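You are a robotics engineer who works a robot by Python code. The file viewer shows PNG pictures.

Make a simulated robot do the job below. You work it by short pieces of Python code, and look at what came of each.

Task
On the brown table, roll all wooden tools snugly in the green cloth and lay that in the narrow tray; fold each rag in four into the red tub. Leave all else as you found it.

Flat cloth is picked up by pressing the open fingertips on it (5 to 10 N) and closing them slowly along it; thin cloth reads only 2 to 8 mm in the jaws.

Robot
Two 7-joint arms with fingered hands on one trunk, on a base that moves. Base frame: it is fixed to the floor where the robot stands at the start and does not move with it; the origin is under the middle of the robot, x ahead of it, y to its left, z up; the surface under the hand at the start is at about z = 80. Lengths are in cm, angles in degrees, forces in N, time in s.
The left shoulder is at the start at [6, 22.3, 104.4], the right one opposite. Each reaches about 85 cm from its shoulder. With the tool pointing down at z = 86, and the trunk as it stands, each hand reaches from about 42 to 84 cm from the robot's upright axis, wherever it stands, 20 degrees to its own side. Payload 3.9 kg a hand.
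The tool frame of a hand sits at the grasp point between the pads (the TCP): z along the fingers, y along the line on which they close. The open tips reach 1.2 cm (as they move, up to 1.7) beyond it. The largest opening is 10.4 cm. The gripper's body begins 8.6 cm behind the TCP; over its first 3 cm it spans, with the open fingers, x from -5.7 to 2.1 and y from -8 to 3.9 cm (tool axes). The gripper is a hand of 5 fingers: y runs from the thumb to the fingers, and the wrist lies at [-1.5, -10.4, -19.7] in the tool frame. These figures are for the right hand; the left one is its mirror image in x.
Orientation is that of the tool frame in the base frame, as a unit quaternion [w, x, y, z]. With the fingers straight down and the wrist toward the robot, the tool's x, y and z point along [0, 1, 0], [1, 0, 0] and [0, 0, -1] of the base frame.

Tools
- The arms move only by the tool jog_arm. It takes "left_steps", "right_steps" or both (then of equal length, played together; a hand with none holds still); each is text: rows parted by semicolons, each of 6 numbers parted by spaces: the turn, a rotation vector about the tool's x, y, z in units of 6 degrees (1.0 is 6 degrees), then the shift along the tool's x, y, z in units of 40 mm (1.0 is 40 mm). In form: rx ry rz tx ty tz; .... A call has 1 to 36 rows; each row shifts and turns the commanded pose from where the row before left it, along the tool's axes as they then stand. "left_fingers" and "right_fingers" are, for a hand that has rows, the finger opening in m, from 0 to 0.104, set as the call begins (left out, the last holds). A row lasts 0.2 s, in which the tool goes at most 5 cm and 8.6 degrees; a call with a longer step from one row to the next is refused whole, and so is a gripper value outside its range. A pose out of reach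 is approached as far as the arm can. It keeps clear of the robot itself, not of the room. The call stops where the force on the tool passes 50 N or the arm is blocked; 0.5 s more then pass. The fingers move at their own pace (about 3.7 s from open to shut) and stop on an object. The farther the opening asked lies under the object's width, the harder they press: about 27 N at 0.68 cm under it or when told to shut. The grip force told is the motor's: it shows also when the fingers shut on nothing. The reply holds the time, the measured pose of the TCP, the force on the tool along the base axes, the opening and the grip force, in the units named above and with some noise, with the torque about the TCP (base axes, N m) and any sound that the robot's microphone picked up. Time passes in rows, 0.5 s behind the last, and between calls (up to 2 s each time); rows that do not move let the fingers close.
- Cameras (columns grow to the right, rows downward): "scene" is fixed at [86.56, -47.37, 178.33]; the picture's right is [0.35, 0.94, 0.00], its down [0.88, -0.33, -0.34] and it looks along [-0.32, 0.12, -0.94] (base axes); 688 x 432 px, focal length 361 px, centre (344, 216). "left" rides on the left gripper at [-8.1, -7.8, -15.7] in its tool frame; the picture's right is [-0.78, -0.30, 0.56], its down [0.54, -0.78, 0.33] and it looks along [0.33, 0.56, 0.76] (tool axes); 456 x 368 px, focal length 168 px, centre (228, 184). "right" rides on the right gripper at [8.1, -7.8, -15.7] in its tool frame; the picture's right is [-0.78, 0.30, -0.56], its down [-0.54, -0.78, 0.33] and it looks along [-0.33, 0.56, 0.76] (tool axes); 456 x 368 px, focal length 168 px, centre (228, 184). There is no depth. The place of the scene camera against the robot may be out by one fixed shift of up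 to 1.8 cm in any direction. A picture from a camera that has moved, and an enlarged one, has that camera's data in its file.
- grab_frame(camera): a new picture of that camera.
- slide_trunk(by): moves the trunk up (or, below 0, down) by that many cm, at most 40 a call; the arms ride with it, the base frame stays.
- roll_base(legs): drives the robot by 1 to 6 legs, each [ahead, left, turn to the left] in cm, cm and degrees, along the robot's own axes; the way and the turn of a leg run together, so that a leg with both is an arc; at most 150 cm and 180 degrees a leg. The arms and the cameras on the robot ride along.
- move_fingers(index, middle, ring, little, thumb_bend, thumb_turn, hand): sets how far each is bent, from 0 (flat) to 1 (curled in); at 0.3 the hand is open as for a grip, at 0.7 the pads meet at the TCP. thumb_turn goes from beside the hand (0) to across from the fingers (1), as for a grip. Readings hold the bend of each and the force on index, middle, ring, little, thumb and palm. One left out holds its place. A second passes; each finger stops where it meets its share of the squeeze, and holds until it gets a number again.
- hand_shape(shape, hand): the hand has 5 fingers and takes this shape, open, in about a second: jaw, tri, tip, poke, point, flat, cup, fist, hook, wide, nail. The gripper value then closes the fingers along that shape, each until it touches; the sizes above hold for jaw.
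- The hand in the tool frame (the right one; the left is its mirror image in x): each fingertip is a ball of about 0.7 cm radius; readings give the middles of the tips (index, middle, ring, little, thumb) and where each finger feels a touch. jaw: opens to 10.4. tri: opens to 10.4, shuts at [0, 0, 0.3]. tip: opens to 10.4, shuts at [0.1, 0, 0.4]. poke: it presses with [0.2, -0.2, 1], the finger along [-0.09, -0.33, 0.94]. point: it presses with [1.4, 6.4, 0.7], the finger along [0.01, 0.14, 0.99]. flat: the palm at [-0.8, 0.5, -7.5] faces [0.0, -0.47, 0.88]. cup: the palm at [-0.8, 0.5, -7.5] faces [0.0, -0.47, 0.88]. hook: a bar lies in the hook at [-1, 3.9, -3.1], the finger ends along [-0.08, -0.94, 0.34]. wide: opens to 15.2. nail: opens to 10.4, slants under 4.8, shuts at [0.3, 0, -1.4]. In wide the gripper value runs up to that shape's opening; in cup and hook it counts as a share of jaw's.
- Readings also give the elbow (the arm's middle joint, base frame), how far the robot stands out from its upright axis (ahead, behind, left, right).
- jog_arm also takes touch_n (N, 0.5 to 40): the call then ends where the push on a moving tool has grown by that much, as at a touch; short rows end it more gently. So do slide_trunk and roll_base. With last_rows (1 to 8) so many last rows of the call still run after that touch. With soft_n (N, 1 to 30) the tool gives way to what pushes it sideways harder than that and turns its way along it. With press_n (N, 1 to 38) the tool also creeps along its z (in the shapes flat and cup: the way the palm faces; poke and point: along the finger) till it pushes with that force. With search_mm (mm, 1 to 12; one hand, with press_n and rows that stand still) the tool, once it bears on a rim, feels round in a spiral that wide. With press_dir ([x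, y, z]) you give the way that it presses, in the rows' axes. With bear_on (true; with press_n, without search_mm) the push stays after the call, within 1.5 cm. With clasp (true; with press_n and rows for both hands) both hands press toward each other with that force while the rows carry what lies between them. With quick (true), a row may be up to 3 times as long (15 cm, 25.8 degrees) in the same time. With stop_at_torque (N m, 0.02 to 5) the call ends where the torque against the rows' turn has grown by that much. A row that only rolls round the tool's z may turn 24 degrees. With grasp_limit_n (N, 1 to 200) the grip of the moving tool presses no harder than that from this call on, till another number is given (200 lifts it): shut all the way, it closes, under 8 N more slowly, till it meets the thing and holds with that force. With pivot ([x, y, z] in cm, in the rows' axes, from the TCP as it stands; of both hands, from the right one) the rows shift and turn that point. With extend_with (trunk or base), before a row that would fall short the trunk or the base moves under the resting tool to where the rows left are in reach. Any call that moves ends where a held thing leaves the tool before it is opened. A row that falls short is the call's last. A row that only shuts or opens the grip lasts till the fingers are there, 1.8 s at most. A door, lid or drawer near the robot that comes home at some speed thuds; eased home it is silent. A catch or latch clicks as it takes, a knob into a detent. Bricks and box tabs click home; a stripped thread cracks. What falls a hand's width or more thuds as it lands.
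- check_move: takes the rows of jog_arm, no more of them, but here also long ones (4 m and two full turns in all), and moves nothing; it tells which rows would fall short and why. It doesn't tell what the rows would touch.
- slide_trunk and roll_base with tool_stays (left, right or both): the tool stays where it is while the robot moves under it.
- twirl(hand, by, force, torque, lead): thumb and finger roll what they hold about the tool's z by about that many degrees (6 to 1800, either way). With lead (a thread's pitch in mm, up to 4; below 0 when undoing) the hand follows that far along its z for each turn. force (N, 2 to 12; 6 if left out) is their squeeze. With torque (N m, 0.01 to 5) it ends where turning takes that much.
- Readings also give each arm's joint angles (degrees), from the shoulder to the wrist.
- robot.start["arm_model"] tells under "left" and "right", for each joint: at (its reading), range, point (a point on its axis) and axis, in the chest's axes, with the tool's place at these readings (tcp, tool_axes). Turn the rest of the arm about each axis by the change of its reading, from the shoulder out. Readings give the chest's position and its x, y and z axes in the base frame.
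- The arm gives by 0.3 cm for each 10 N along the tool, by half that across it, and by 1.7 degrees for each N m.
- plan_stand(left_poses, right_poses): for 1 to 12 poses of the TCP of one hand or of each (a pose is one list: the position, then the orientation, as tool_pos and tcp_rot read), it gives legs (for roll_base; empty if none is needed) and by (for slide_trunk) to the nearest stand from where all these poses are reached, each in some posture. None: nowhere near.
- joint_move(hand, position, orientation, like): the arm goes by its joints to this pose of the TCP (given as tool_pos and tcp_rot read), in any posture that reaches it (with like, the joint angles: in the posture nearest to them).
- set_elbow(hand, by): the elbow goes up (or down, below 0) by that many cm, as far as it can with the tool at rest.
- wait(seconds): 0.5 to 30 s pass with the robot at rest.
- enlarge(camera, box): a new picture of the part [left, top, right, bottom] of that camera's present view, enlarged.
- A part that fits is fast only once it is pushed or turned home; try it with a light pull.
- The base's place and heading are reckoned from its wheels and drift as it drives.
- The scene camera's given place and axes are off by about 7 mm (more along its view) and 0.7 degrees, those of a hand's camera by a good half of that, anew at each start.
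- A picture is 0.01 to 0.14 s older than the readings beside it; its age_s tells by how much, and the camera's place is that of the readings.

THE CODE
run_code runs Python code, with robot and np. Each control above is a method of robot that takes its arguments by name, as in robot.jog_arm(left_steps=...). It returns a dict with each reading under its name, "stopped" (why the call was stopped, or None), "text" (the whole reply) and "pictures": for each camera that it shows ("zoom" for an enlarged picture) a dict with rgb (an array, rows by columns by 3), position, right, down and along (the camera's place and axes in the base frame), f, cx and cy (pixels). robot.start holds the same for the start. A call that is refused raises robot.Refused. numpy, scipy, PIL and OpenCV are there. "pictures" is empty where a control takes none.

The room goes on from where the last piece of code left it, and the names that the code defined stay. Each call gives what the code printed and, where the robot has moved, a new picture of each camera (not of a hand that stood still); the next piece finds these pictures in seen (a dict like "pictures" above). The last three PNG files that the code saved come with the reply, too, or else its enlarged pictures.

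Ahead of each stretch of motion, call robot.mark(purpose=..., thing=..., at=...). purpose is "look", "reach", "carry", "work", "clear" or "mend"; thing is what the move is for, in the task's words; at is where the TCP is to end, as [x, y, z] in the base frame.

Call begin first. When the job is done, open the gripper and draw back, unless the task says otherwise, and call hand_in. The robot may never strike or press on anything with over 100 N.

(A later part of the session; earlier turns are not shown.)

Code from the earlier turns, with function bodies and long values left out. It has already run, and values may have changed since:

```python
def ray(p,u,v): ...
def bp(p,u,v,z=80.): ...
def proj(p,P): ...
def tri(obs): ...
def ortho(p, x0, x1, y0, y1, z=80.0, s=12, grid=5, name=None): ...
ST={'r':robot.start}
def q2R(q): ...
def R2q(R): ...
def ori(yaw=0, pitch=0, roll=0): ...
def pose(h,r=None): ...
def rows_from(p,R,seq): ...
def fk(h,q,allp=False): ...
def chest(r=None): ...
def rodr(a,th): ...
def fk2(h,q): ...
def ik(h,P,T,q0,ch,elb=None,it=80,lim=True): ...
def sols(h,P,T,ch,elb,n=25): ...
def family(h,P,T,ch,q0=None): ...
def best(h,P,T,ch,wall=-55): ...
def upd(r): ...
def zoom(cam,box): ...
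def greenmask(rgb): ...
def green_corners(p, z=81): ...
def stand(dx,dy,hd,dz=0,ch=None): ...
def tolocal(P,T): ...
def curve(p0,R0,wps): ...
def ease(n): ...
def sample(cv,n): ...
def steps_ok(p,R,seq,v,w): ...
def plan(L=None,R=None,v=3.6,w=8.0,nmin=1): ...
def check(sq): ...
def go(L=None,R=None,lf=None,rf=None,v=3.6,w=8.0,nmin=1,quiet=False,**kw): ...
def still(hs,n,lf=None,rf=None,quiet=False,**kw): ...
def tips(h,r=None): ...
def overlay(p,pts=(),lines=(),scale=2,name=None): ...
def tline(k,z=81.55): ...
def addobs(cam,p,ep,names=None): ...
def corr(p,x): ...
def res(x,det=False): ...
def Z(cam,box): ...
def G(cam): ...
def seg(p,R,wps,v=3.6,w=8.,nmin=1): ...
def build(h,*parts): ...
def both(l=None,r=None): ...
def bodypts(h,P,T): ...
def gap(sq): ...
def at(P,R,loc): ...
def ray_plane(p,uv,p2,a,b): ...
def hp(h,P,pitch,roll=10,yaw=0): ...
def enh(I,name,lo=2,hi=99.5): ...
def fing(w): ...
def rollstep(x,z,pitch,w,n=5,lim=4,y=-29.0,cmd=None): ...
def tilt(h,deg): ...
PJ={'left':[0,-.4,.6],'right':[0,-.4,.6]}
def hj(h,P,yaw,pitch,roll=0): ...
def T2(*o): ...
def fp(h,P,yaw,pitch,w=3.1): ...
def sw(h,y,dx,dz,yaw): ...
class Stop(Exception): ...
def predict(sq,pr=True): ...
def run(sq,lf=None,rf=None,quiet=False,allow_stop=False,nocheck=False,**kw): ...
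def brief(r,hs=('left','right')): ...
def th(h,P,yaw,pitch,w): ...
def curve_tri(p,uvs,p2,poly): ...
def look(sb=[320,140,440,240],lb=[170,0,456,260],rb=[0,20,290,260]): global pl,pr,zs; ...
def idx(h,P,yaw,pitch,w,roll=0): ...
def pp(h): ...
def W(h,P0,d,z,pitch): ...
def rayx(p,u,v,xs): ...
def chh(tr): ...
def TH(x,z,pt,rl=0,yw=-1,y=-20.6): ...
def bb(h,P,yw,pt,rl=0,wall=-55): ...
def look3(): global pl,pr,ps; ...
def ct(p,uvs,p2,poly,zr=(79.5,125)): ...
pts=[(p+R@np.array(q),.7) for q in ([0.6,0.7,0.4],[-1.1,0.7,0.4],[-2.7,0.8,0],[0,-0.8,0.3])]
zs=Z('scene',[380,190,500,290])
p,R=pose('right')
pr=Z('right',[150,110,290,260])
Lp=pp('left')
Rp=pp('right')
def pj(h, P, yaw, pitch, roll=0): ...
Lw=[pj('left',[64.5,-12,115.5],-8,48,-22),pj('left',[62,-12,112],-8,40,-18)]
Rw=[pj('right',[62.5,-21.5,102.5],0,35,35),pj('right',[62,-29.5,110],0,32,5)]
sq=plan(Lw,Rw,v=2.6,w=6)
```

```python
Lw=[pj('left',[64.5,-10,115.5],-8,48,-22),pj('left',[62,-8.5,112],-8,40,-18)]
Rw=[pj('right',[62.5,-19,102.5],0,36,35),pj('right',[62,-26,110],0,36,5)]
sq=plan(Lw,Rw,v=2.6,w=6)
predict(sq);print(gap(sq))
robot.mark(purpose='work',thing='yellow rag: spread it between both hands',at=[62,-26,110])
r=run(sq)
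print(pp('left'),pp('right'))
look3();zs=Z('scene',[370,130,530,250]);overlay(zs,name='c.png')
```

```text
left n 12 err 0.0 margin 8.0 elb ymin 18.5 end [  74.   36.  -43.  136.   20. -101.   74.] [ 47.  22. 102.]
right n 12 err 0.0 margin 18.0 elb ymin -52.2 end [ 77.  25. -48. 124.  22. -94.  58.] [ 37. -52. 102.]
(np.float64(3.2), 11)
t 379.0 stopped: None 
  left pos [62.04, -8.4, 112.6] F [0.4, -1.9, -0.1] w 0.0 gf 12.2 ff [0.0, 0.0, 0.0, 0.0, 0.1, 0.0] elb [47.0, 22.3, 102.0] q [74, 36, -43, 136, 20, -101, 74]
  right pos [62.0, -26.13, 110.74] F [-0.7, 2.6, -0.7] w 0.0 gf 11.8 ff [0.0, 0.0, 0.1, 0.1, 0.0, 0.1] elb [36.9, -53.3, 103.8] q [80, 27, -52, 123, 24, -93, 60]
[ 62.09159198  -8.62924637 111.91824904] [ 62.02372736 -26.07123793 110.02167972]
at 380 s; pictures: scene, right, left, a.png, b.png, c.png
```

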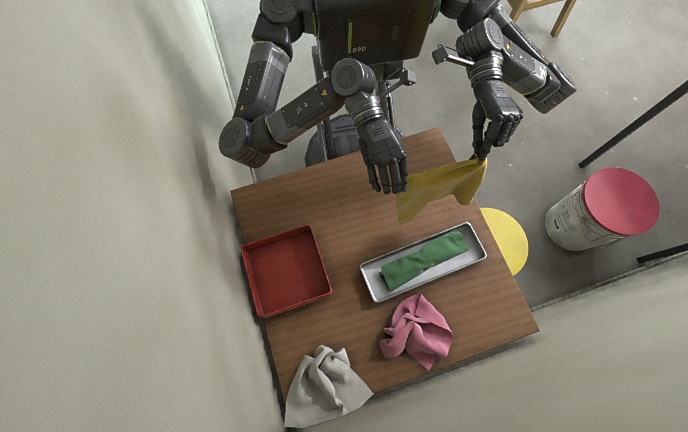

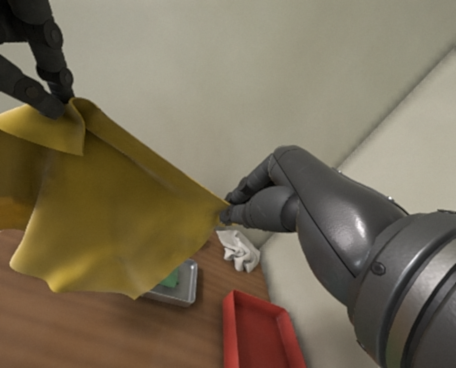

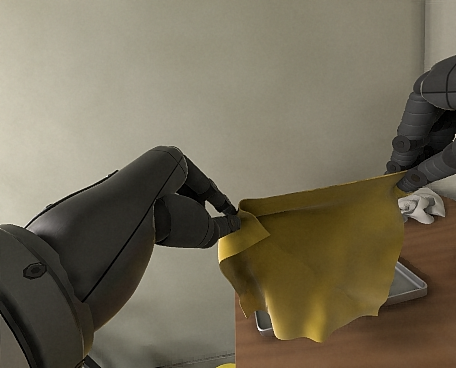

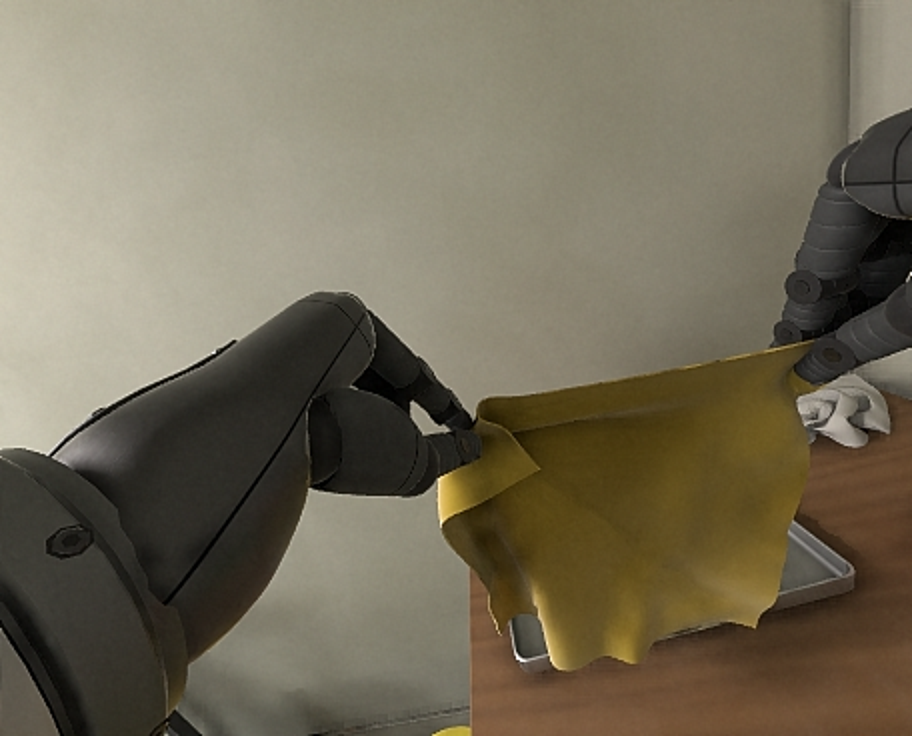

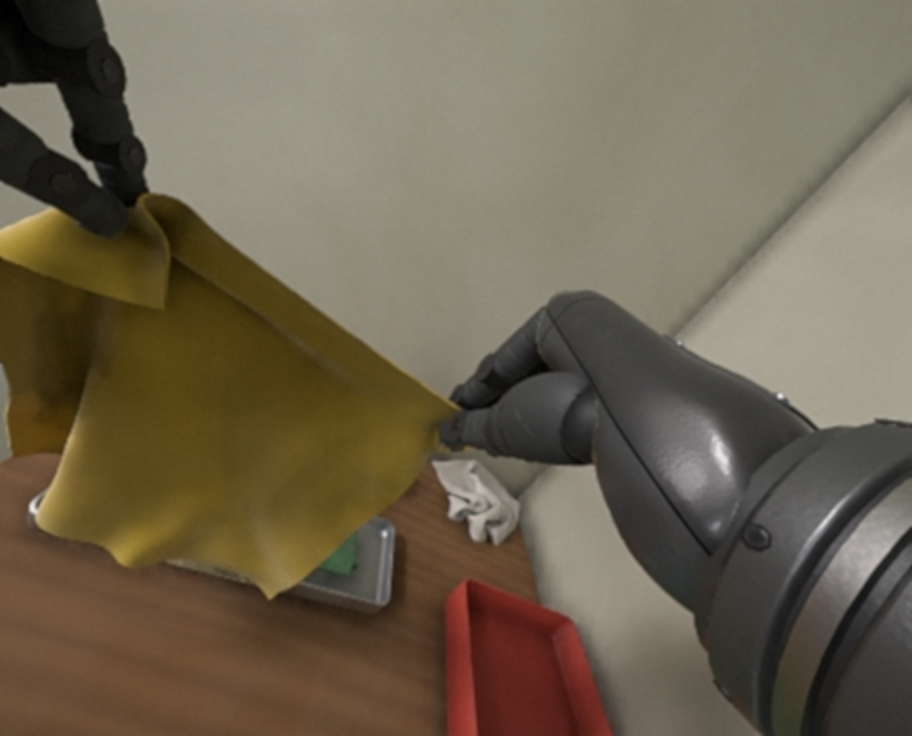

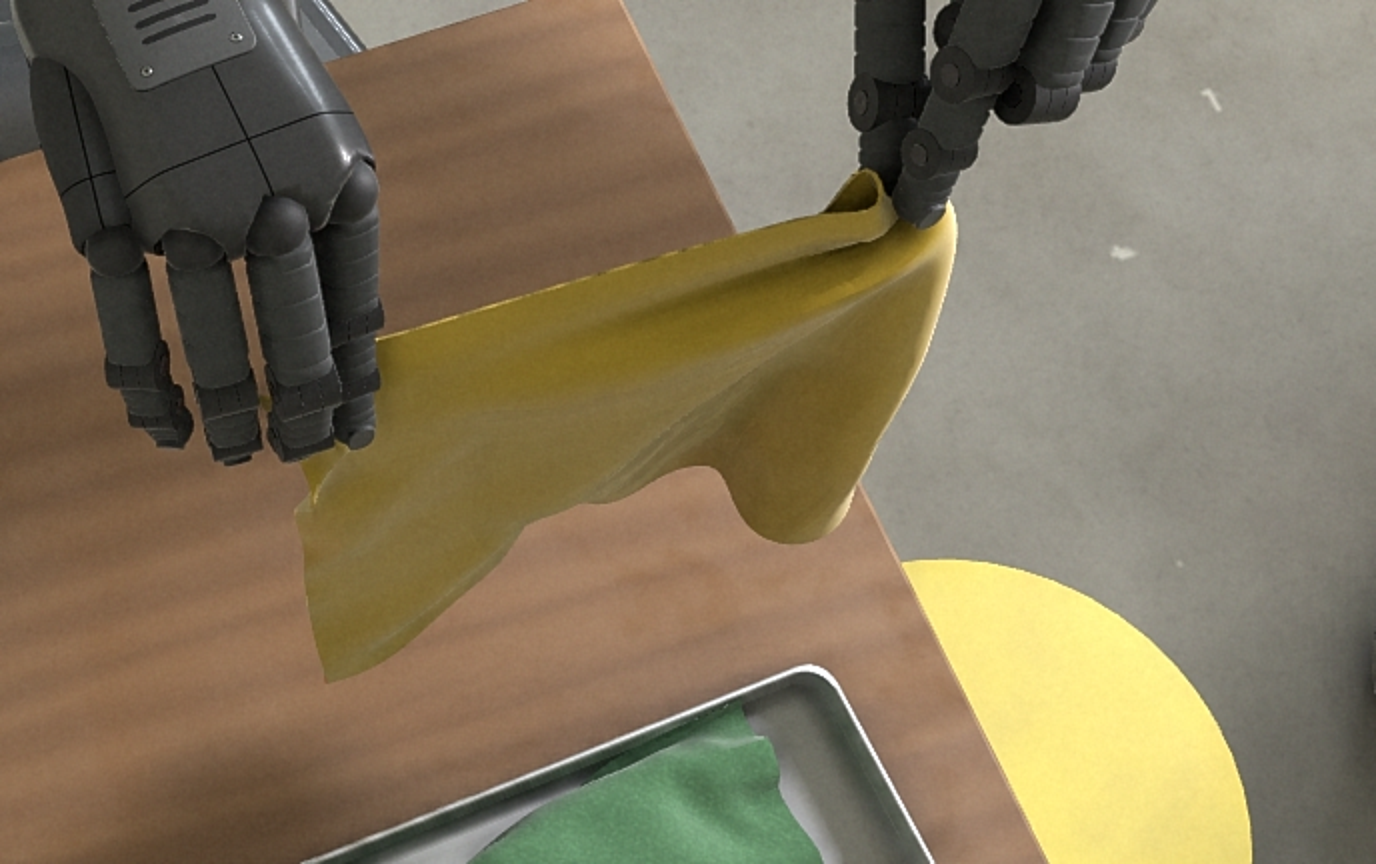

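```python
pl=Z('left',[200,160,420,350]);pr=Z('right',[0,60,240,310]);zs=Z('scene',[440,140,500,215])
overlay(pl,name='a.png');overlay(pr,name='b.png');overlay(zs,name='c.png')
```

```text
at 382 s; pictures: a.png, b.png, c.png
```

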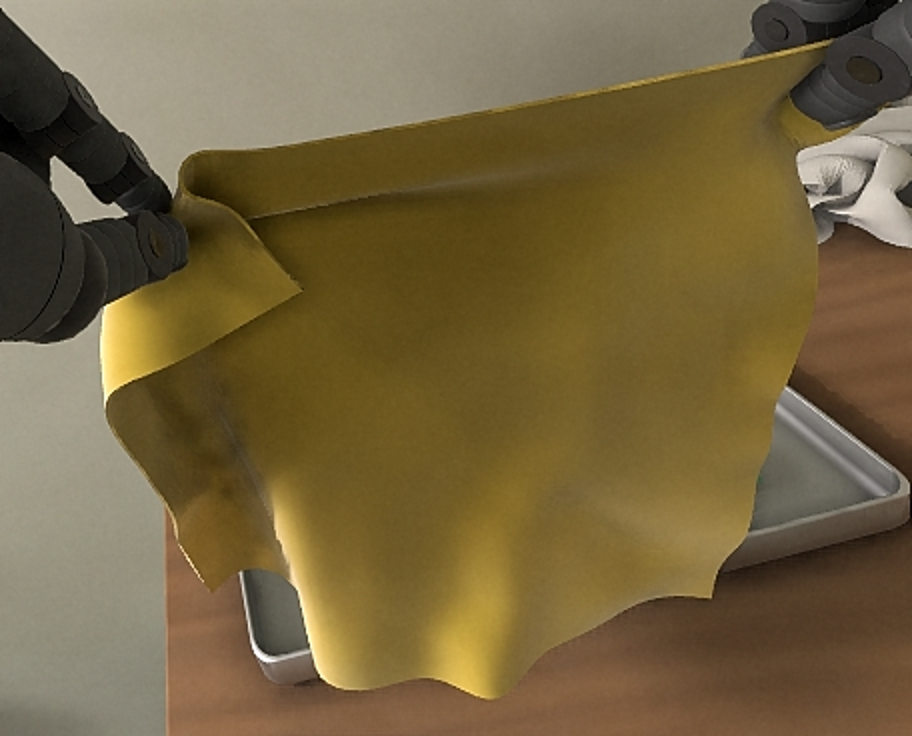

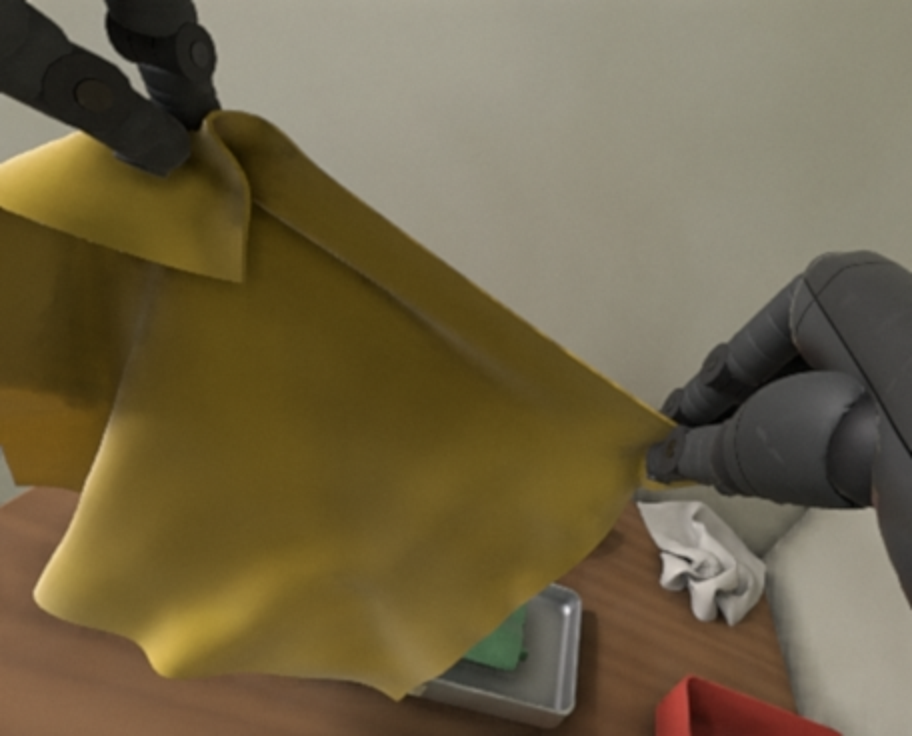

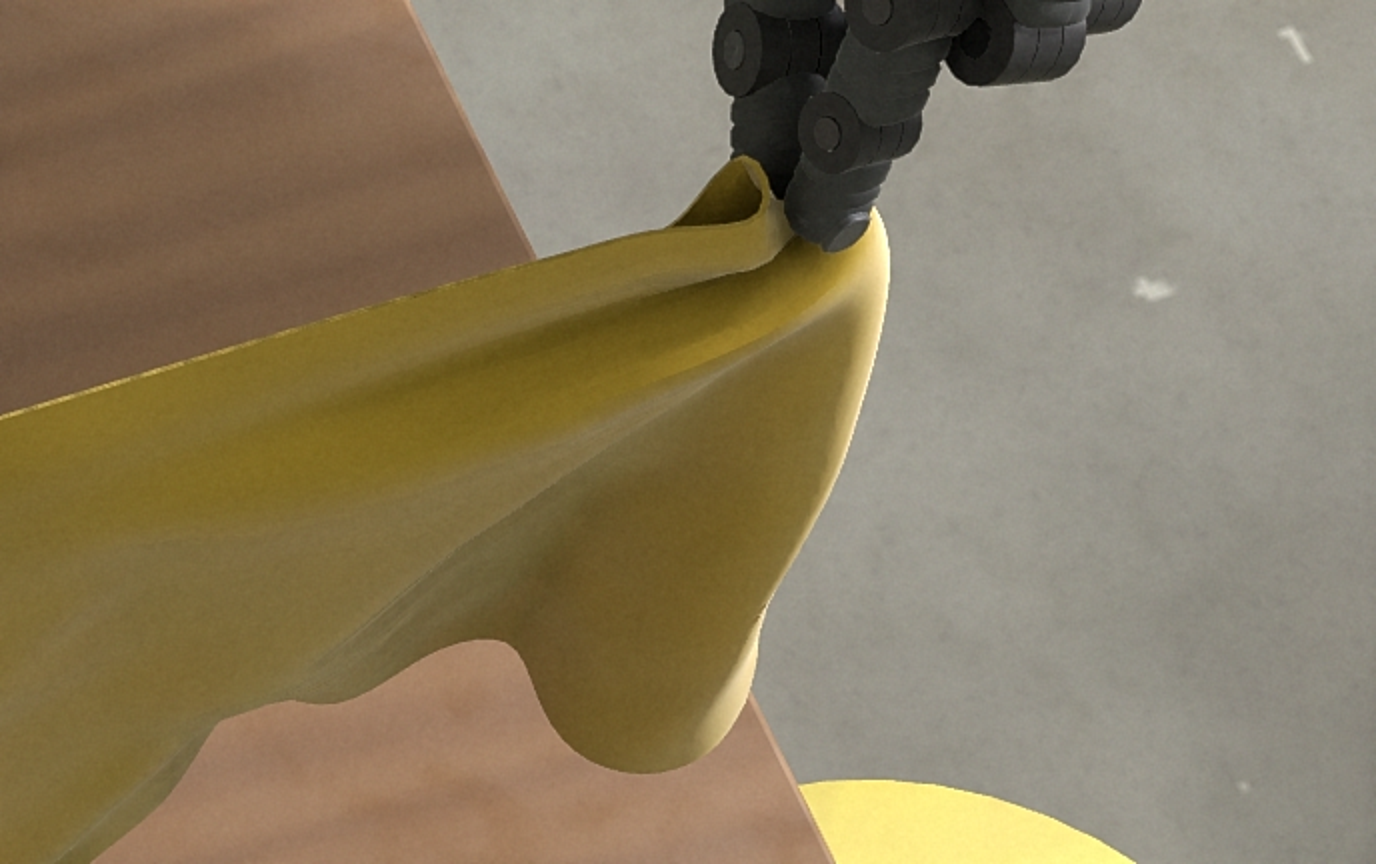

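```python
print('ear',T2((pl,303,290),(pr,241,281)))
print('BL',T2((pl,214,592),(pr,15,484)))
print('BR',T2((pl,712,598),(pr,401,699)))
print('lobe',T2((pl,495,698),(pr,168,677)))
Rw=[pj('right',[61,-23.5,113.5],0,44,2),pj('right',[60,-21,116],0,50,0)]
Lw=[pj('left',[61,-8.5,106.5],-4,38,-40),pj('left',[60,-13.5,100.8],0,35,-62)]
sq=plan(Lw,Rw,v=2.6,w=6)
predict(sq);print(gap(sq),check(sq))
print([round(float(np.linalg.norm(a[0]-b[0])),1) for a,b in zip(sq['left'],sq['right'])])
```

```text
ear ([60.7, -11.88, 109.81], [0.05, 0.05])
BL ([65.19, -4.32, 92.69], [0.06, 0.06])
BR ([64.32, -23.67, 86.93], [0.1, 0.1])
lobe ([61.02, -13.76, 90.14], [0.04, 0.04])
left n 10 err 0.0 margin 1.0 elb ymin 21.1 end [ 37.  30. -44. 140. -13. -81. 112.] [37. 21. 87.]
right n 10 err 0.0 margin 16.0 elb ymin -53.1 end [ 87.  19. -58. 127.  10. -99.  62.] [ 40. -49. 107.]
(np.float64(3.1), 1) every row is in reach
[17.6, 17.3, 17.1, 17.0, 17.2, 17.2, 17.1, 17.1, 17.3, 17.6]
at 382 s; pictures: scene
```

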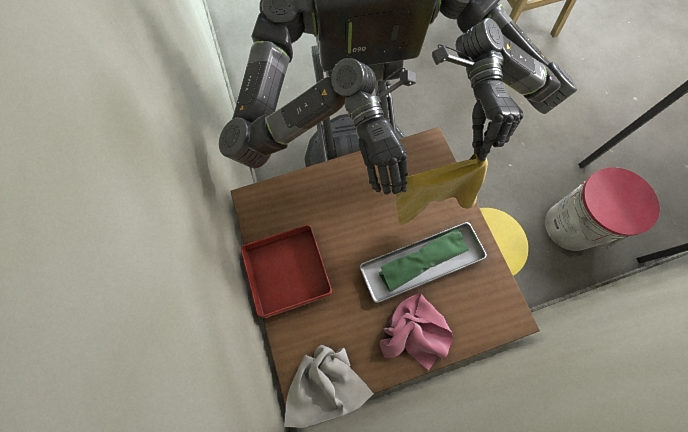

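```python
Rw=[pj('right',[62.5,-25,113.5],0,44,2),pj('right',[63,-24,116.5],0,52,0)]
Lw=[pj('left',[62.5,-10,106.5],-4,38,-40),pj('left',[63,-16.5,101.3],0,35,-62)]
sq=plan(Lw,Rw,v=2.6,w=6)
predict(sq);print(gap(sq))
robot.mark(purpose='mend',thing='yellow rag: regrip the turned-over corner at its tip',at=[63,-16.5,101.3])
r=run(sq)
r=still(['left'],5,lf=3.2)
look3();zs=Z('scene',[370,130,530,250]);overlay(zs,name='c.png')
```

```text
left n 10 err 0.0 margin 6.0 elb ymin 18.0 end [ 42.  25. -45. 132. -13. -80. 112.] [40. 18. 87.]
right n 10 err 0.0 margin 20.0 elb ymin -53.1 end [ 84.  24. -56. 124.   9. -90.  60.] [ 38. -52. 106.]
(np.float64(3.0), 2)
t 384.4 stopped: None 
  left pos [62.91, -15.89, 101.83] F [-1.0, -1.5, 3.2] w 0.0 gf 11.7 ff [0.0, 0.1, 0.0, 0.1, 0.1, 0.0] elb [39.4, 18.0, 87.4] q [42, 25, -45, 132, -14, -80, 112]
  right pos [62.79, -23.97, 117.19] F [-0.7, 0.9, -3.6] w 0.0 gf 12.5 ff [0.1, 0.1, 0.0, 0.0, 0.0, 0.0] elb [38.5, -51.4, 105.8] q [84, 23, -56, 124, 8, -90, 60]
t 386.2 stopped: None 
  left pos [62.92, -15.86, 101.7] F [-0.3, -0.6, 0.3] w 3.54 gf 0.2 ff [0.0, 0.0, 0.1, 0.0, 0.0, 0.0] elb [39.4, 18.0, 87.4] q [42, 25, -45, 132, -13, -80, 112]
at 387 s; pictures: scene, right, left, a.png, b.png, c.png
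```

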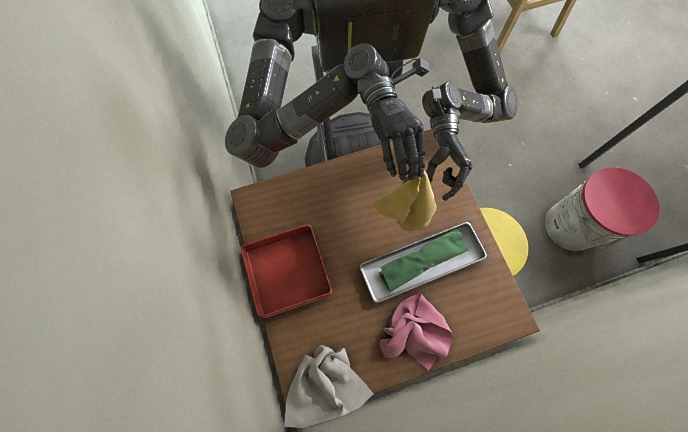

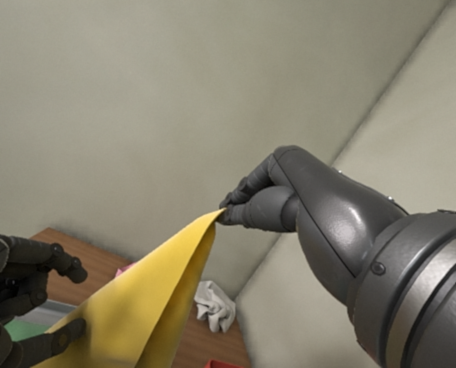

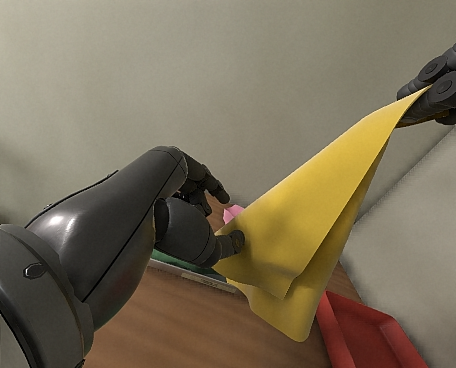

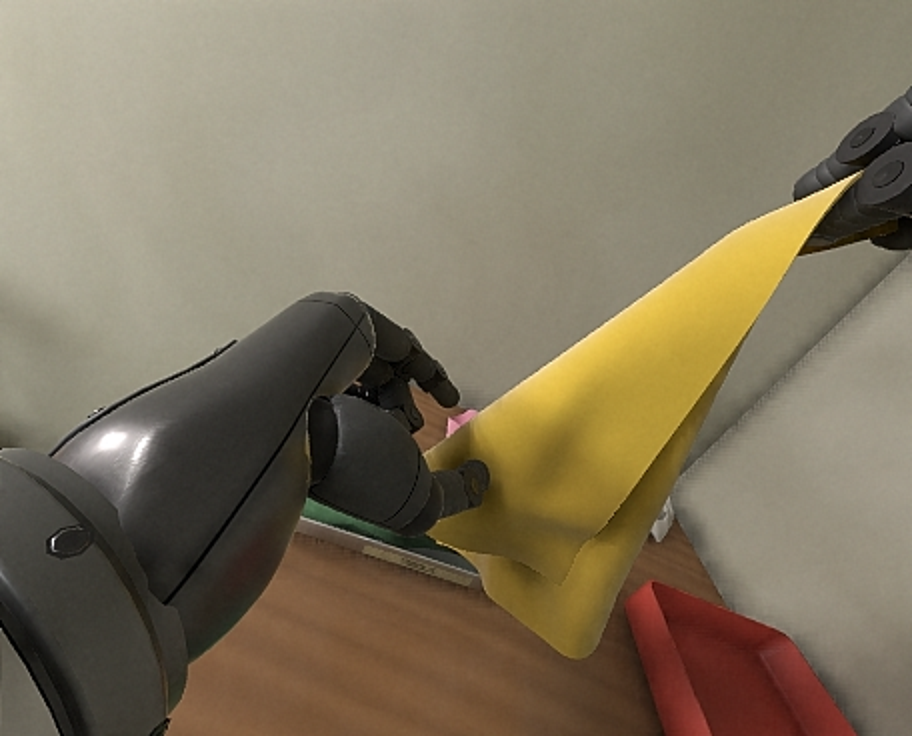

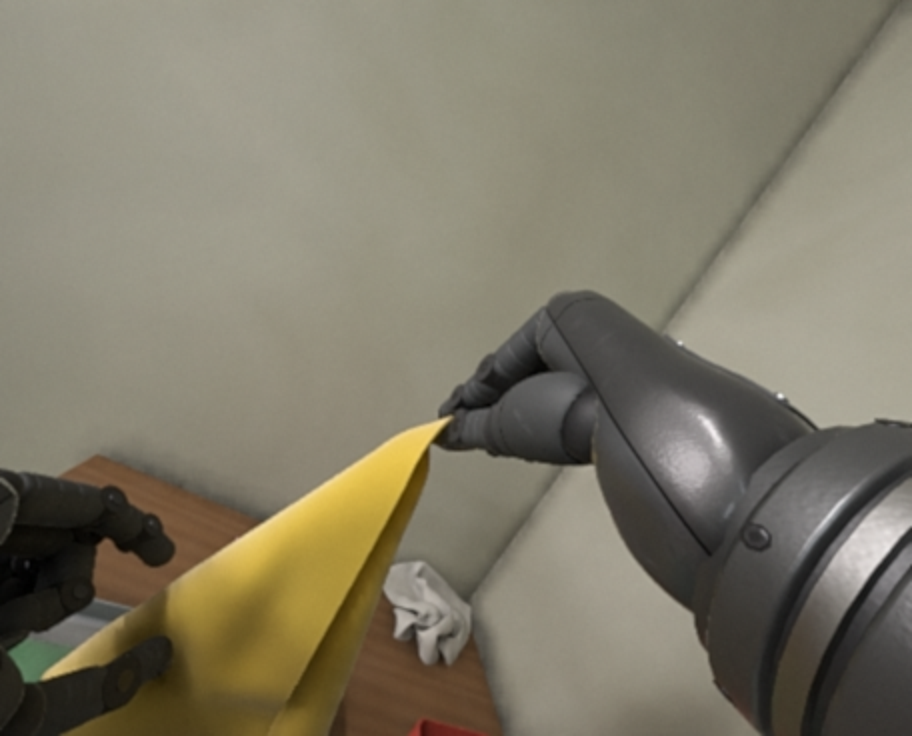

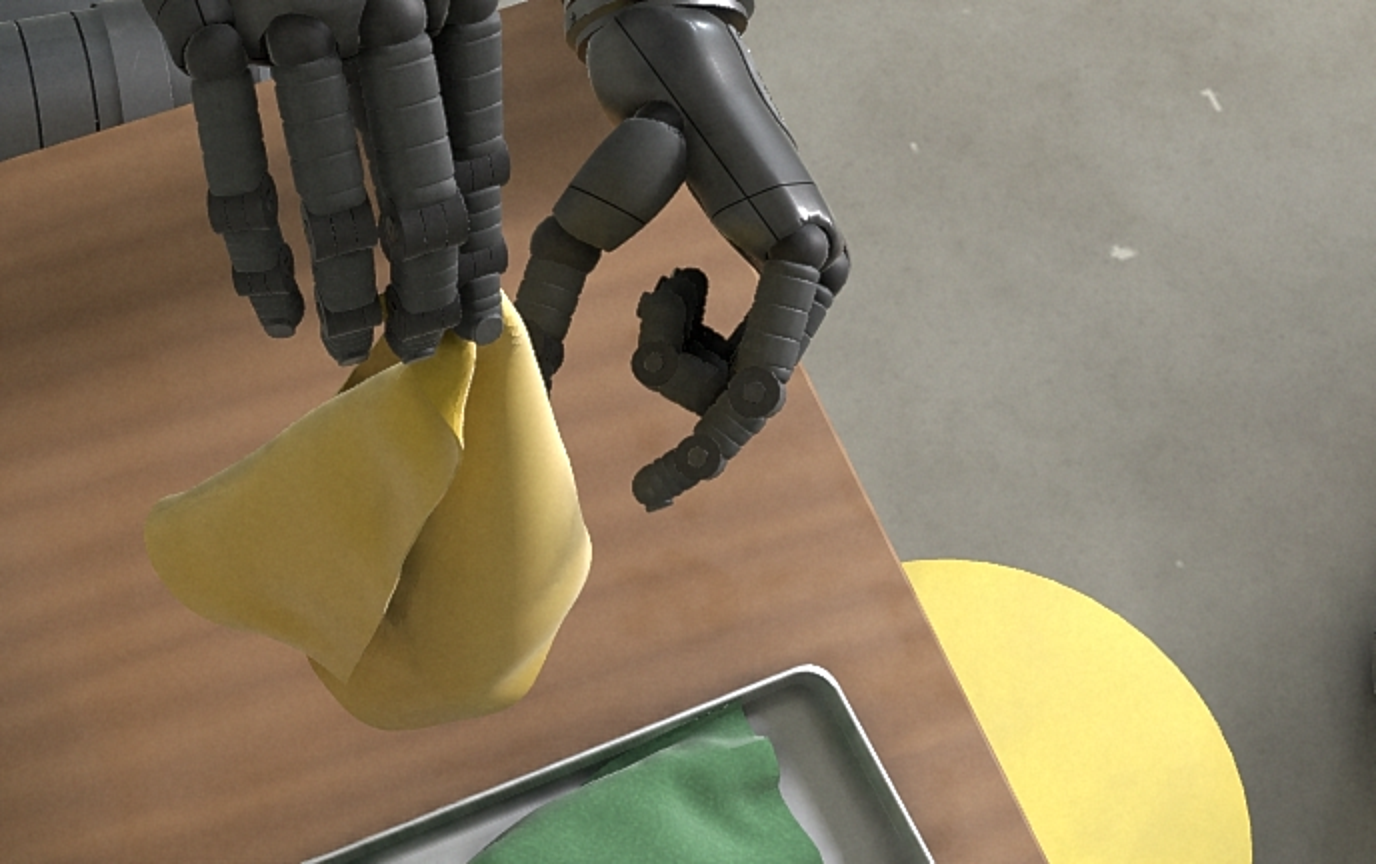

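```python
print(ct(pl,[(800,252),(750,335),(700,405),(640,480),(608,520),(582,545)],pr,[(445,425),(420,462),(390,520),(330,630),(290,700),(270,735)]))
print(ct(pl,[(740,230),(600,328),(480,412),(430,452)],pr,[(445,420),(390,440),(280,520),(170,585),(45,675)]))
zl=Z('left',[200,190,360,340]);overlay(zl,name='a.png')
zr=Z('right',[0,230,230,368]);overlay(zr,name='b.png')
print(tips('left').round(1))
```

```text
[([61.0, -22.8, 115.1], 0), ([60.3, -22.9, 112.2], 0), ([60.2, -23.3, 109.1], 0), ([60.4, -23.9, 104.7], 0), ([60.5, -24.3, 101.7], 0), ([61.2, -24.8, 98.8], 0)]
[([61.6, -21.0, 115.0], 1), ([67.1, -21.2, 109.0], 0), ([68.9, -18.0, 99.5], 0), ([64.5, -15.3, 98.1], 0)]
[[ 65.1 -14.8 102.2]
 [ 59.8 -12.3 102.7]
 [ 59.1 -11.1 101.3]
 [ 58.6 -10.2 100.7]
 [ 61.1 -17.3 100.9]]
at 389 s; pictures: a.png, b.png
```

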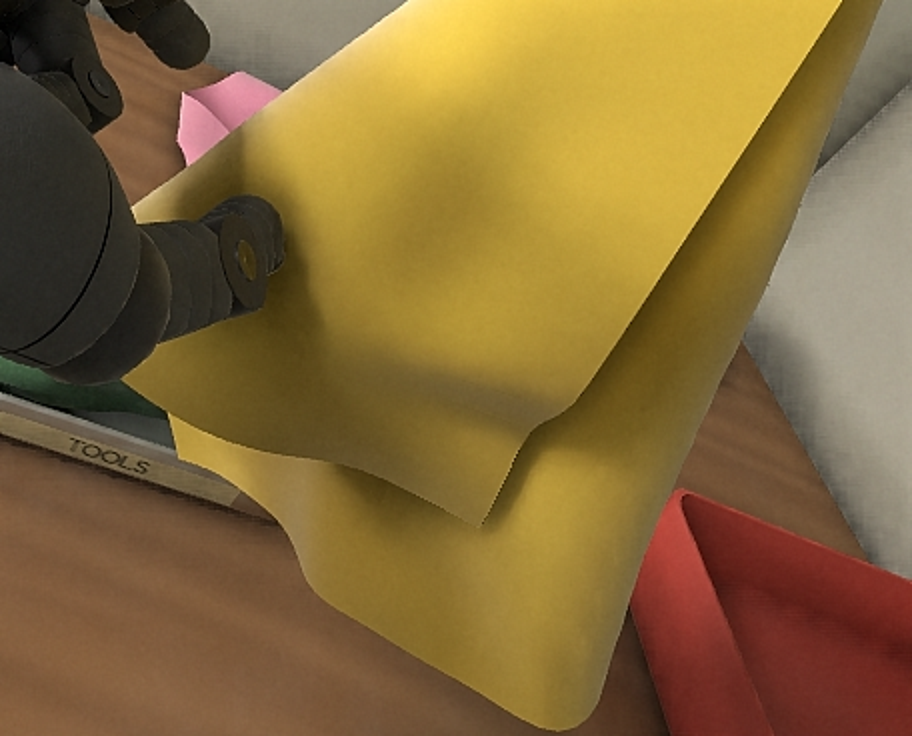

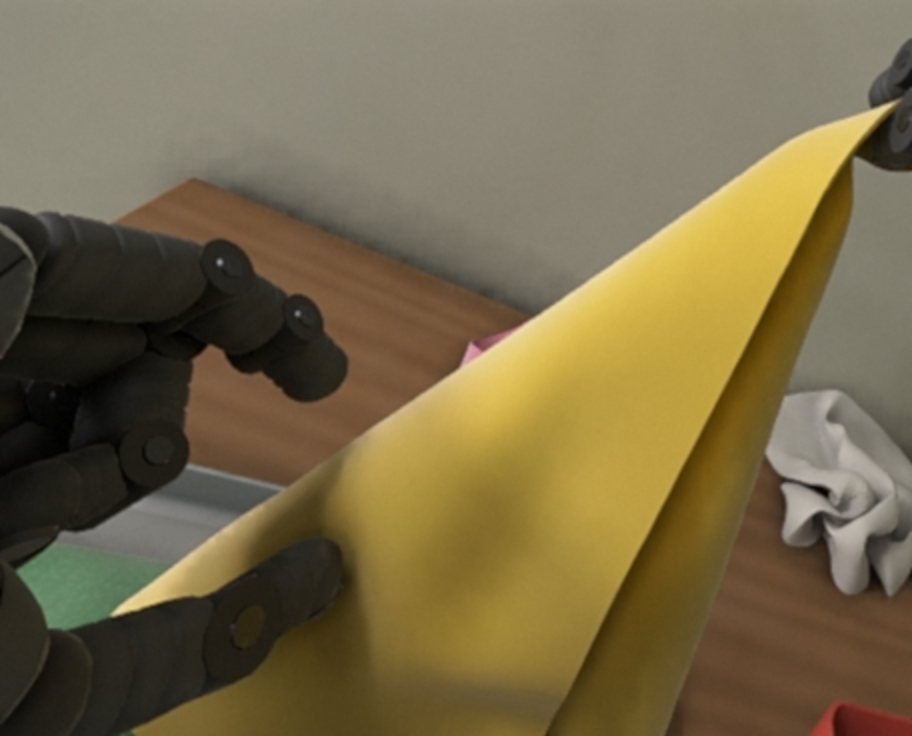

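```python
ch=chest()
for y in (-22,-15,-8):
  for yw in (-45,-60,-75,-90):
    print('R',y,yw,bb('right',[63,y,116.5],yw,52,0),bb('right',[63,y,116.5],yw,35,0))
for y in (-21,-14,-7):
  for yw in (0,15,30,45):
    print('L',y,yw,bb('left',[62.5,y,96.7],yw,35,-62),bb('left',[62.5,y,96.7],yw,20,-45))
```

```text
R -22 -45 (30, [67, -22, -44, 94, -62, -109, 36], [39, -26, 98], 1) (135, [139, -3, -110, 88, 70, -105, 111], [35, -36, 133], 10)
R -22 -60 (30, [72, -27, -43, 78, -72, -115, 41], [40, -24, 101], -3) (135, [136, -11, -110, 73, 73, -116, 112], [36, -31, 131], 0)
R -22 -75 (30, [79, -32, -40, 57, -77, -122, 49], [40, -21, 105], -8) (135, [131, -19, -113, 54, 73, -125, 110], [38, -27, 128], -10)
R -22 -90 (30, [93, -39, -28, 25, -77, -128, 65], [39, -18, 112], -15) (15, [101, -39, -14, 23, -69, -130, 71], [39, -18, 115], -16)
R -15 -45 (135, [133, -17, -109, 81, 54, -117, 112], [37, -28, 129], -1) (135, [137, -14, -106, 76, 70, -108, 109], [36, -29, 131], 6)
R -15 -60 (45, [82, -32, -52, 62, -58, -124, 53], [40, -21, 106], -9) (135, [133, -23, -108, 58, 71, -118, 107], [36, -25, 128], -3)
R -15 -75 (135, [121, -37, -116, 33, 49, -129, 95], [37, -18, 121], -14) (135, [126, -35, -112, 29, 65, -125, 98], [36, -19, 123], -12)
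R -15 -90 None None
R -8 -45 (135, [131, -29, -107, 64, 52, -117, 106], [36, -21, 126], -6) (120, [127, -25, -94, 59, 54, -117, 100], [38, -23, 126], -2)
R -8 -60 (105, [113, -40, -90, 36, 16, -127, 86], [37, -17, 118], -16) (105, [119, -39, -85, 31, 33, -124, 90], [36, -17, 121], -15)
R -8 -75 None None
R -8 -90 None None
L -21 0 (60, [56, 27, -71, 123, -20, -83, 134], [44, 18, 92], 20) (60, [61, 29, -62, 123, 9, -81, 110], [45, 19, 95], 20)
L -21 15 (0, [19, -11, -38, 118, -52, -69, 97], [26, 0, 80], 12) (90, [91, 25, -95, 121, 16, -96, 146], [51, 15, 108], 19)
L -21 30 (0, [22, -16, -43, 109, -70, -80, 108], [27, -3, 81], 6) (105, [104, 12, -106, 115, 32, -107, 166], [51, 9, 115], 5)
L -21 45 (60, [65, -2, -80, 96, -30, -131, 143], [46, 1, 94], -15) (105, [103, 4, -105, 105, 40, -118, 174], [51, 4, 114], -2)
L -14 0 (0, [13, -2, -19, 131, -15, -59, 73], [24, 6, 79], 12) (60, [54, 40, -53, 130, 13, -75, 105], [42, 25, 94], 13)
L -14 15 (0, [14, -5, -30, 128, -43, -66, 90], [24, 4, 79], 15) (60, [59, 33, -61, 130, 2, -96, 116], [44, 21, 94], 13)
L -14 30 (0, [18, -9, -37, 121, -64, -78, 102], [26, 1, 80], 13) (105, [105, 25, -109, 126, 28, -105, 166], [50, 16, 115], 5)
L -14 45 (60, [62, 10, -78, 110, -33, -132, 140], [46, 8, 93], -16) (105, [104, 15, -107, 117, 38, -118, 175], [51, 10, 115], -3)
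L -7 0 (0, [9, 0, -5, 136, 1, -58, 62], [22, 8, 78], 7) (60, [42, 51, -38, 134, 21, -67, 98], [37, 31, 94], 9)
L -7 15 (0, [10, -1, -18, 136, -30, -63, 82], [22, 7, 78], 8) (60, [50, 44, -49, 137, 6, -88, 112], [40, 27, 94], 7)
L -7 30 (0, [13, -4, -28, 130, -55, -73, 96], [24, 5, 79], 13) (90, [90, 42, -95, 134, 16, -106, 150], [47, 25, 108], 9)
L -7 45 (0, [18, -9, -34, 121, -73, -85, 105], [26, 2, 80], 14) (105, [105, 28, -110, 128, 34, -116, 174], [50, 18, 115], -1)
at 389 s; pictures: none, as the robot has not moved
```

```python
def fam(h,P,yw,pt,rl):
    return [(o[0],int(o[3]),o[2].round(0).astype(int).tolist()) for o in family(h,np.array(P,float),ori(yw,pt,rl),ch) if o[3]>0]
for P in ([63,-18,116.5],[58,-18,116.5],[63,-18,112],[68,-18,114]):
  for o in ((-30,52,0),(-40,52,0),(-40,40,0),(-50,40,10),(-50,45,20),(-60,40,30)):
    print(P,o,[(a,b) for a,b,c in fam('right',P,*o)])
for P in ([62,-17,96.7],[57,-17,96.7],[67,-17,95]):
  for o in ((20,35,-62),(30,35,-62),(40,35,-62),(0,70,-90),(0,80,-90),(0,80,-70)):
    print(P,o,fam('left',P,*o)[:5])
print(ST['r']['left_elbow'],ST['r']['right_elbow'])
```

```text
[63, -18, 116.5] (-30, 52, 0) [(30, 2), (45, 2), (120, 1), (135, 9)]
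[63, -18, 116.5] (-40, 52, 0) [(135, 1)]
[63, -18, 116.5] (-40, 40, 0) [(135, 9)]
[63, -18, 116.5] (-50, 40, 10) [(135, 2)]
[63, -18, 116.5] (-50, 45, 20) []
[63, -18, 116.5] (-60, 40, 30) []
[58, -18, 116.5] (-30, 52, 0) [(30, 0), (135, 2)]
[58, -18, 116.5] (-40, 52, 0) []
[58, -18, 116.5] (-40, 40, 0) [(135, 2)]
[58, -18, 116.5] (-50, 40, 10) []
[58, -18, 116.5] (-50, 45, 20) []
[58, -18, 116.5] (-60, 40, 30) []
[63, -18, 112] (-30, 52, 0) [(30, 5), (45, 3), (135, 7)]
[63, -18, 112] (-40, 52, 0) [(30, 0), (135, 1)]
[63, -18, 112] (-40, 40, 0) [(135, 8)]
[63, -18, 112] (-50, 40, 10) [(135, 3)]
[63, -18, 112] (-50, 45, 20) []
[63, -18, 112] (-60, 40, 30) []
[68, -18, 114] (-30, 52, 0) [(30, 3), (45, 10), (60, 4), (75, 1), (90, 1), (105, 3), (120, 8), (135, 15)]
[68, -18, 114] (-40, 52, 0) [(45, 5), (120, 1), (135, 8)]
[68, -18, 114] (-40, 40, 0) [(105, 0), (120, 7), (135, 12)]
[68, -18, 114] (-50, 40, 10) [(120, 1), (135, 8)]
[68, -18, 114] (-50, 45, 20) [(135, 6)]
[68, -18, 114] (-60, 40, 30) [(135, 3)]
[62, -17, 96.7] (20, 35, -62) [(0, 14, [25, 2, 80]), (15, 21, [30, 6, 80]), (30, 21, [36, 10, 83]), (45, 13, [41, 13, 87]), (60, 6, [45, 14, 92])]
[62, -17, 96.7] (30, 35, -62) [(0, 11, [26, 0, 80]), (15, 19, [31, 3, 81]), (30, 12, [37, 7, 84]), (45, 3, [42, 9, 88])]
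[62, -17, 96.7] (40, 35, -62) [(0, 7, [27, -3, 81]), (15, 15, [32, 1, 82]), (30, 4, [37, 3, 85])]
[62, -17, 96.7] (0, 70, -90) [(0, 13, [24, 1, 80]), (15, 21, [30, 4, 80]), (30, 16, [35, 7, 83]), (45, 5, [40, 9, 86])]
[62, -17, 96.7] (0, 80, -90) [(0, 8, [26, -2, 81]), (15, 16, [31, 1, 81]), (30, 7, [36, 4, 84])]
[62, -17, 96.7] (0, 80, -70) [(0, 11, [25, 0, 80]), (15, 18, [30, 3, 81]), (30, 13, [35, 5, 83]), (45, 2, [40, 7, 86])]
[57, -17, 96.7] (20, 35, -62) [(0, 15, [23, 3, 79]), (15, 15, [29, 7, 80]), (30, 15, [35, 10, 82]), (45, 5, [40, 12, 86])]
[57, -17, 96.7] (30, 35, -62) [(0, 12, [24, 1, 80]), (15, 17, [30, 4, 80]), (30, 5, [36, 6, 83])]
[57, -17, 96.7] (40, 35, -62) [(0, 8, [25, -2, 81]), (15, 9, [30, 1, 81])]
[57, -17, 96.7] (0, 70, -90) [(0, 15, [22, 2, 79]), (15, 22, [28, 5, 80]), (30, 9, [34, 7, 82])]
[57, -17, 96.7] (0, 80, -90) [(0, 10, [24, -1, 80]), (15, 13, [29, 2, 81]), (30, 0, [35, 4, 83])]
[57, -17, 96.7] (0, 80, -70) [(0, 12, [23, 1, 79]), (15, 19, [29, 4, 80]), (30, 7, [34, 5, 82])]
[67, -17, 95] (20, 35, -62) [(0, 14, [27, 1, 80]), (15, 24, [32, 6, 81]), (30, 30, [36, 10, 83]), (45, 23, [41, 13, 87]), (60, 16, [45, 15, 92])]
[67, -17, 95] (30, 35, -62) [(0, 10, [28, -1, 81]), (15, 20, [33, 3, 82]), (30, 20, [37, 7, 84]), (45, 12, [42, 10, 88]), (60, 5, [46, 11, 92])]
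[67, -17, 95] (40, 35, -62) [(0, 7, [29, -3, 82]), (15, 15, [34, 1, 83]), (30, 11, [38, 4, 85]), (45, 2, [42, 6, 89])]
[67, -17, 95] (0, 70, -90) [(0, 12, [27, 0, 80]), (15, 20, [31, 4, 81]), (30, 15, [36, 7, 83]), (45, 8, [40, 9, 86])]
[67, -17, 95] (0, 80, -90) [(0, 8, [28, -2, 82]), (15, 15, [32, 1, 82]), (30, 13, [37, 4, 84]), (45, 4, [41, 5, 87])]
[67, -17, 95] (0, 80, -70) [(0, 9, [27, -1, 81]), (15, 17, [32, 2, 82]), (30, 19, [36, 5, 84]), (45, 9, [40, 7, 87]), (60, 0, [44, 7, 91])]
[39.4, 18.0, 87.4] [38.5, -51.5, 105.8]
at 389 s; pictures: none, as the robot has not moved
```

```python
Rw=[pj('right',[66,-24,116.5],-35,52,0)]
Lw=[(np.array([59.5,-17.5,100]),ori(15,35,-62)),(np.array([59.5,-23,97.5]),ori(33,35,-62))]
sq=plan(Lw,Rw,v=2.0,w=4)
predict(sq);print(gap(sq),check(sq))
robot.mark(purpose='reach',thing='yellow rag, tip of the second corner',at=[59.5,-23,97.5])
r=run(sq)
look3();zs=Z('scene',[370,130,530,250]);overlay(zs,name='c.png')
```

```text
left n 11 err 0.0 margin 5.0 elb ymin 0.3 end [  43.   -6.  -64.  106.  -57. -110.  120.] [37.  0. 85.]
right n 11 err 1.18 margin 0.0 elb ymin -51.0 end [  87.    0.  -62.   99.  -20. -115.   58.] [ 43. -39. 107.]
(np.float64(3.0), 4) every row is in reach
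t 393.7 stopped: stopped in row 9 (left hand): the arm was blocked (forearm on something outside); the commanded pose is now the measured one {'the left forearm leant on something, up to 38 N': '', 'hardest press of base, trunk or arm so far': '32 N', 'stopped in row 9 (left hand)': 'the arm was blocked (forearm on something outside); the commanded pose is now the measured one'}
  left pos [59.71, -18.64, 99.03] F [0.4, -0.3, 0.3] w 3.54 gf 0.0 ff [0.0, 0.1, 0.0, 0.0, 0.0, 0.1] elb [39.1, 8.1, 85.41] q [43, 8, -61, 124, -44, -105, 117]
  right pos [64.71, -23.99, 117.3] F [-1.1, 0.6, -0.7] w 0.0 gf 11.7 ff [0.0, 0.0, 0.1, 0.1, 0.0, 0.0] elb [41.9, -44.4, 108.5] q [90, 10, -64, 111, -6, -111, 64]
Traceback (most recent call last):
  File "code151", line 6, in <module>
    r=run(sq)
  File "code60", line 33, in run
    if r['stopped'] and not (allow_stop or 'touch_n' in kw and 'as much as was asked' in r['stopped']): raise Stop(r['stopped'])
                                                                                                        ^^^^^^^^^^^^^^^^^^^^^^^^
Stop: stopped in row 9 (left hand): the arm was blocked (forearm on something outside); the commanded pose is now the measured one
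at 394 s; hardest press of base, trunk or arm so far: 32 N; pictures: scene, right, left
```

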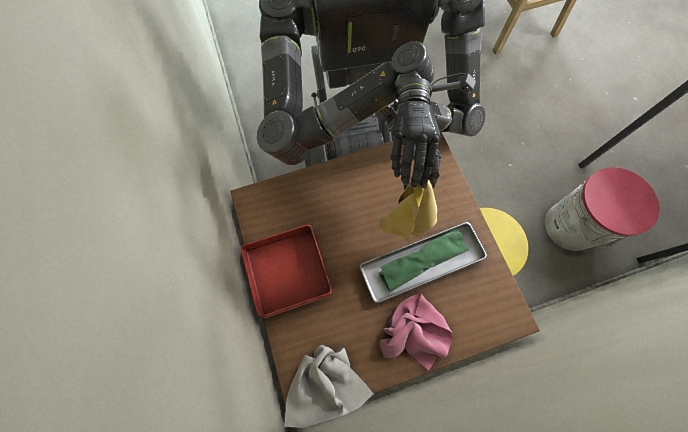

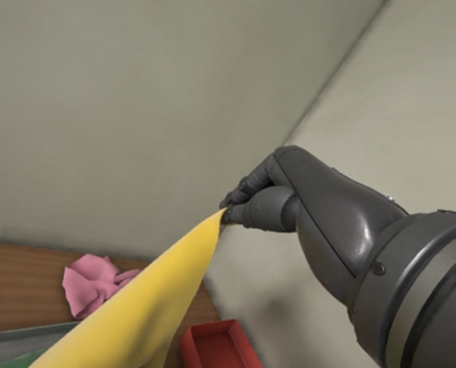

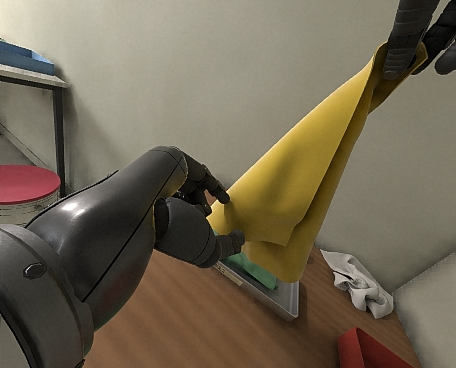

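```python
def tabd(E,P,T,h):
    W=P+T@np.array([1.5 if h=='left' else -1.5,-10.4,-19.7]);t=np.linspace(0,.8,17)[:,None];S=np.array(E)*(1-t)+W*t
    lo=np.array([35.6,-64.5,74]);hi=np.array([100,1.5,80]);d=np.linalg.norm(S-np.clip(S,lo,hi),axis=1);return d.min(),d.round(1)
print(tabd(ST['r']['left_elbow'],*pose('left'),'left'))
TD=[99.]
def predict(sq,pr=True):
    worst=0;TD[0]=99
    for h,s in sq.items():
        q=np.array(ST['r'][h+'_joint angles']);ch=chest();o=[]
        for P,T in s:
            q,e,E,m=ik(h,P,T,q,ch,it=20);o.append((e,m,E[1],E[2],tabd(E,P,T,h)[0]))
        o=np.array(o)
        if pr:print(h,'n',len(s),'err',o[:,0].max().round(2),'margin',o[:,1].min().round(0),'elb ymin',o[:,2].min().round(1),'table',o[:,4].min().round(1),'end',q.round(0),E.round(0))
        if h=='right':worst=o[:,2].min()
        TD[0]=min(TD[0],o[:,4].min())
    if not pr and TD[0]<10.5: raise Stop('forearm near table %.1f'%TD[0])
    return worst
robot.mark(purpose='mend',thing='lift the left forearm clear of the table',at=[59.7,-18.6,107])
r=upd(robot.slide_trunk(by=8));brief(r,['left','right'])
ch=chest()
Lw=[(np.array([59.0,-23,105.5]),ori(33,35,-62))]
sq=plan(Lw,None,v=2.0,w=4)
predict(sq);print(gap(sq),check(sq))
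look3();zs=Z('scene',[370,130,530,250]);overlay(zs,name='c.png')
```

```text
(np.float64(8.206744467828813), array([ 8.5,  8.2,  8.2,  8.5,  9. ,  9.7, 10.5, 11.4, 12.2, 13.1, 13.9,
       14.8, 15.6, 16.5, 17.3, 18.2, 19. ]))
t 395.4 stopped: None {'hardest press of base, trunk or arm so far': '32 N'}
  left pos [59.76, -18.56, 106.89] F [0.2, -0.5, 0.1] w 3.54 gf 0.0 ff [0.0, 0.0, 0.0, 0.0, 0.1, 0.0] elb [37.8, 8.9, 94.5] q [40, 9, -61, 120, -41, -102, 119]
  right pos [64.82, -23.93, 125.23] F [-1.2, 0.7, -0.9] w 0.0 gf 12.1 ff [0.1, 0.1, 0.1, 0.1, 0.0, 0.1] elb [38.1, -34.4, 105.1] q [63, -7, -41, 107, -33, -96, 35]
left n 4 err 0.0 margin 4.0 elb ymin 1.2 table 14.9 end [  42.   -5.  -65.  104.  -52. -111.  124.] [37.  1. 95.]
(np.float64(5.4), 0) left hand would fall short: row 3, 4 (row 3: the arm would meet the other arm; short by 1.4 cm and 3.0 degrees; the last pose is in reach with the trunk moved by -20.0 cm; with extend_with the robot looks for a place from which the rows are in reach)
at 396 s; hardest press of base, trunk or arm so far: 32 N; pictures: scene, right, left, a.png, b.png, c.png
```

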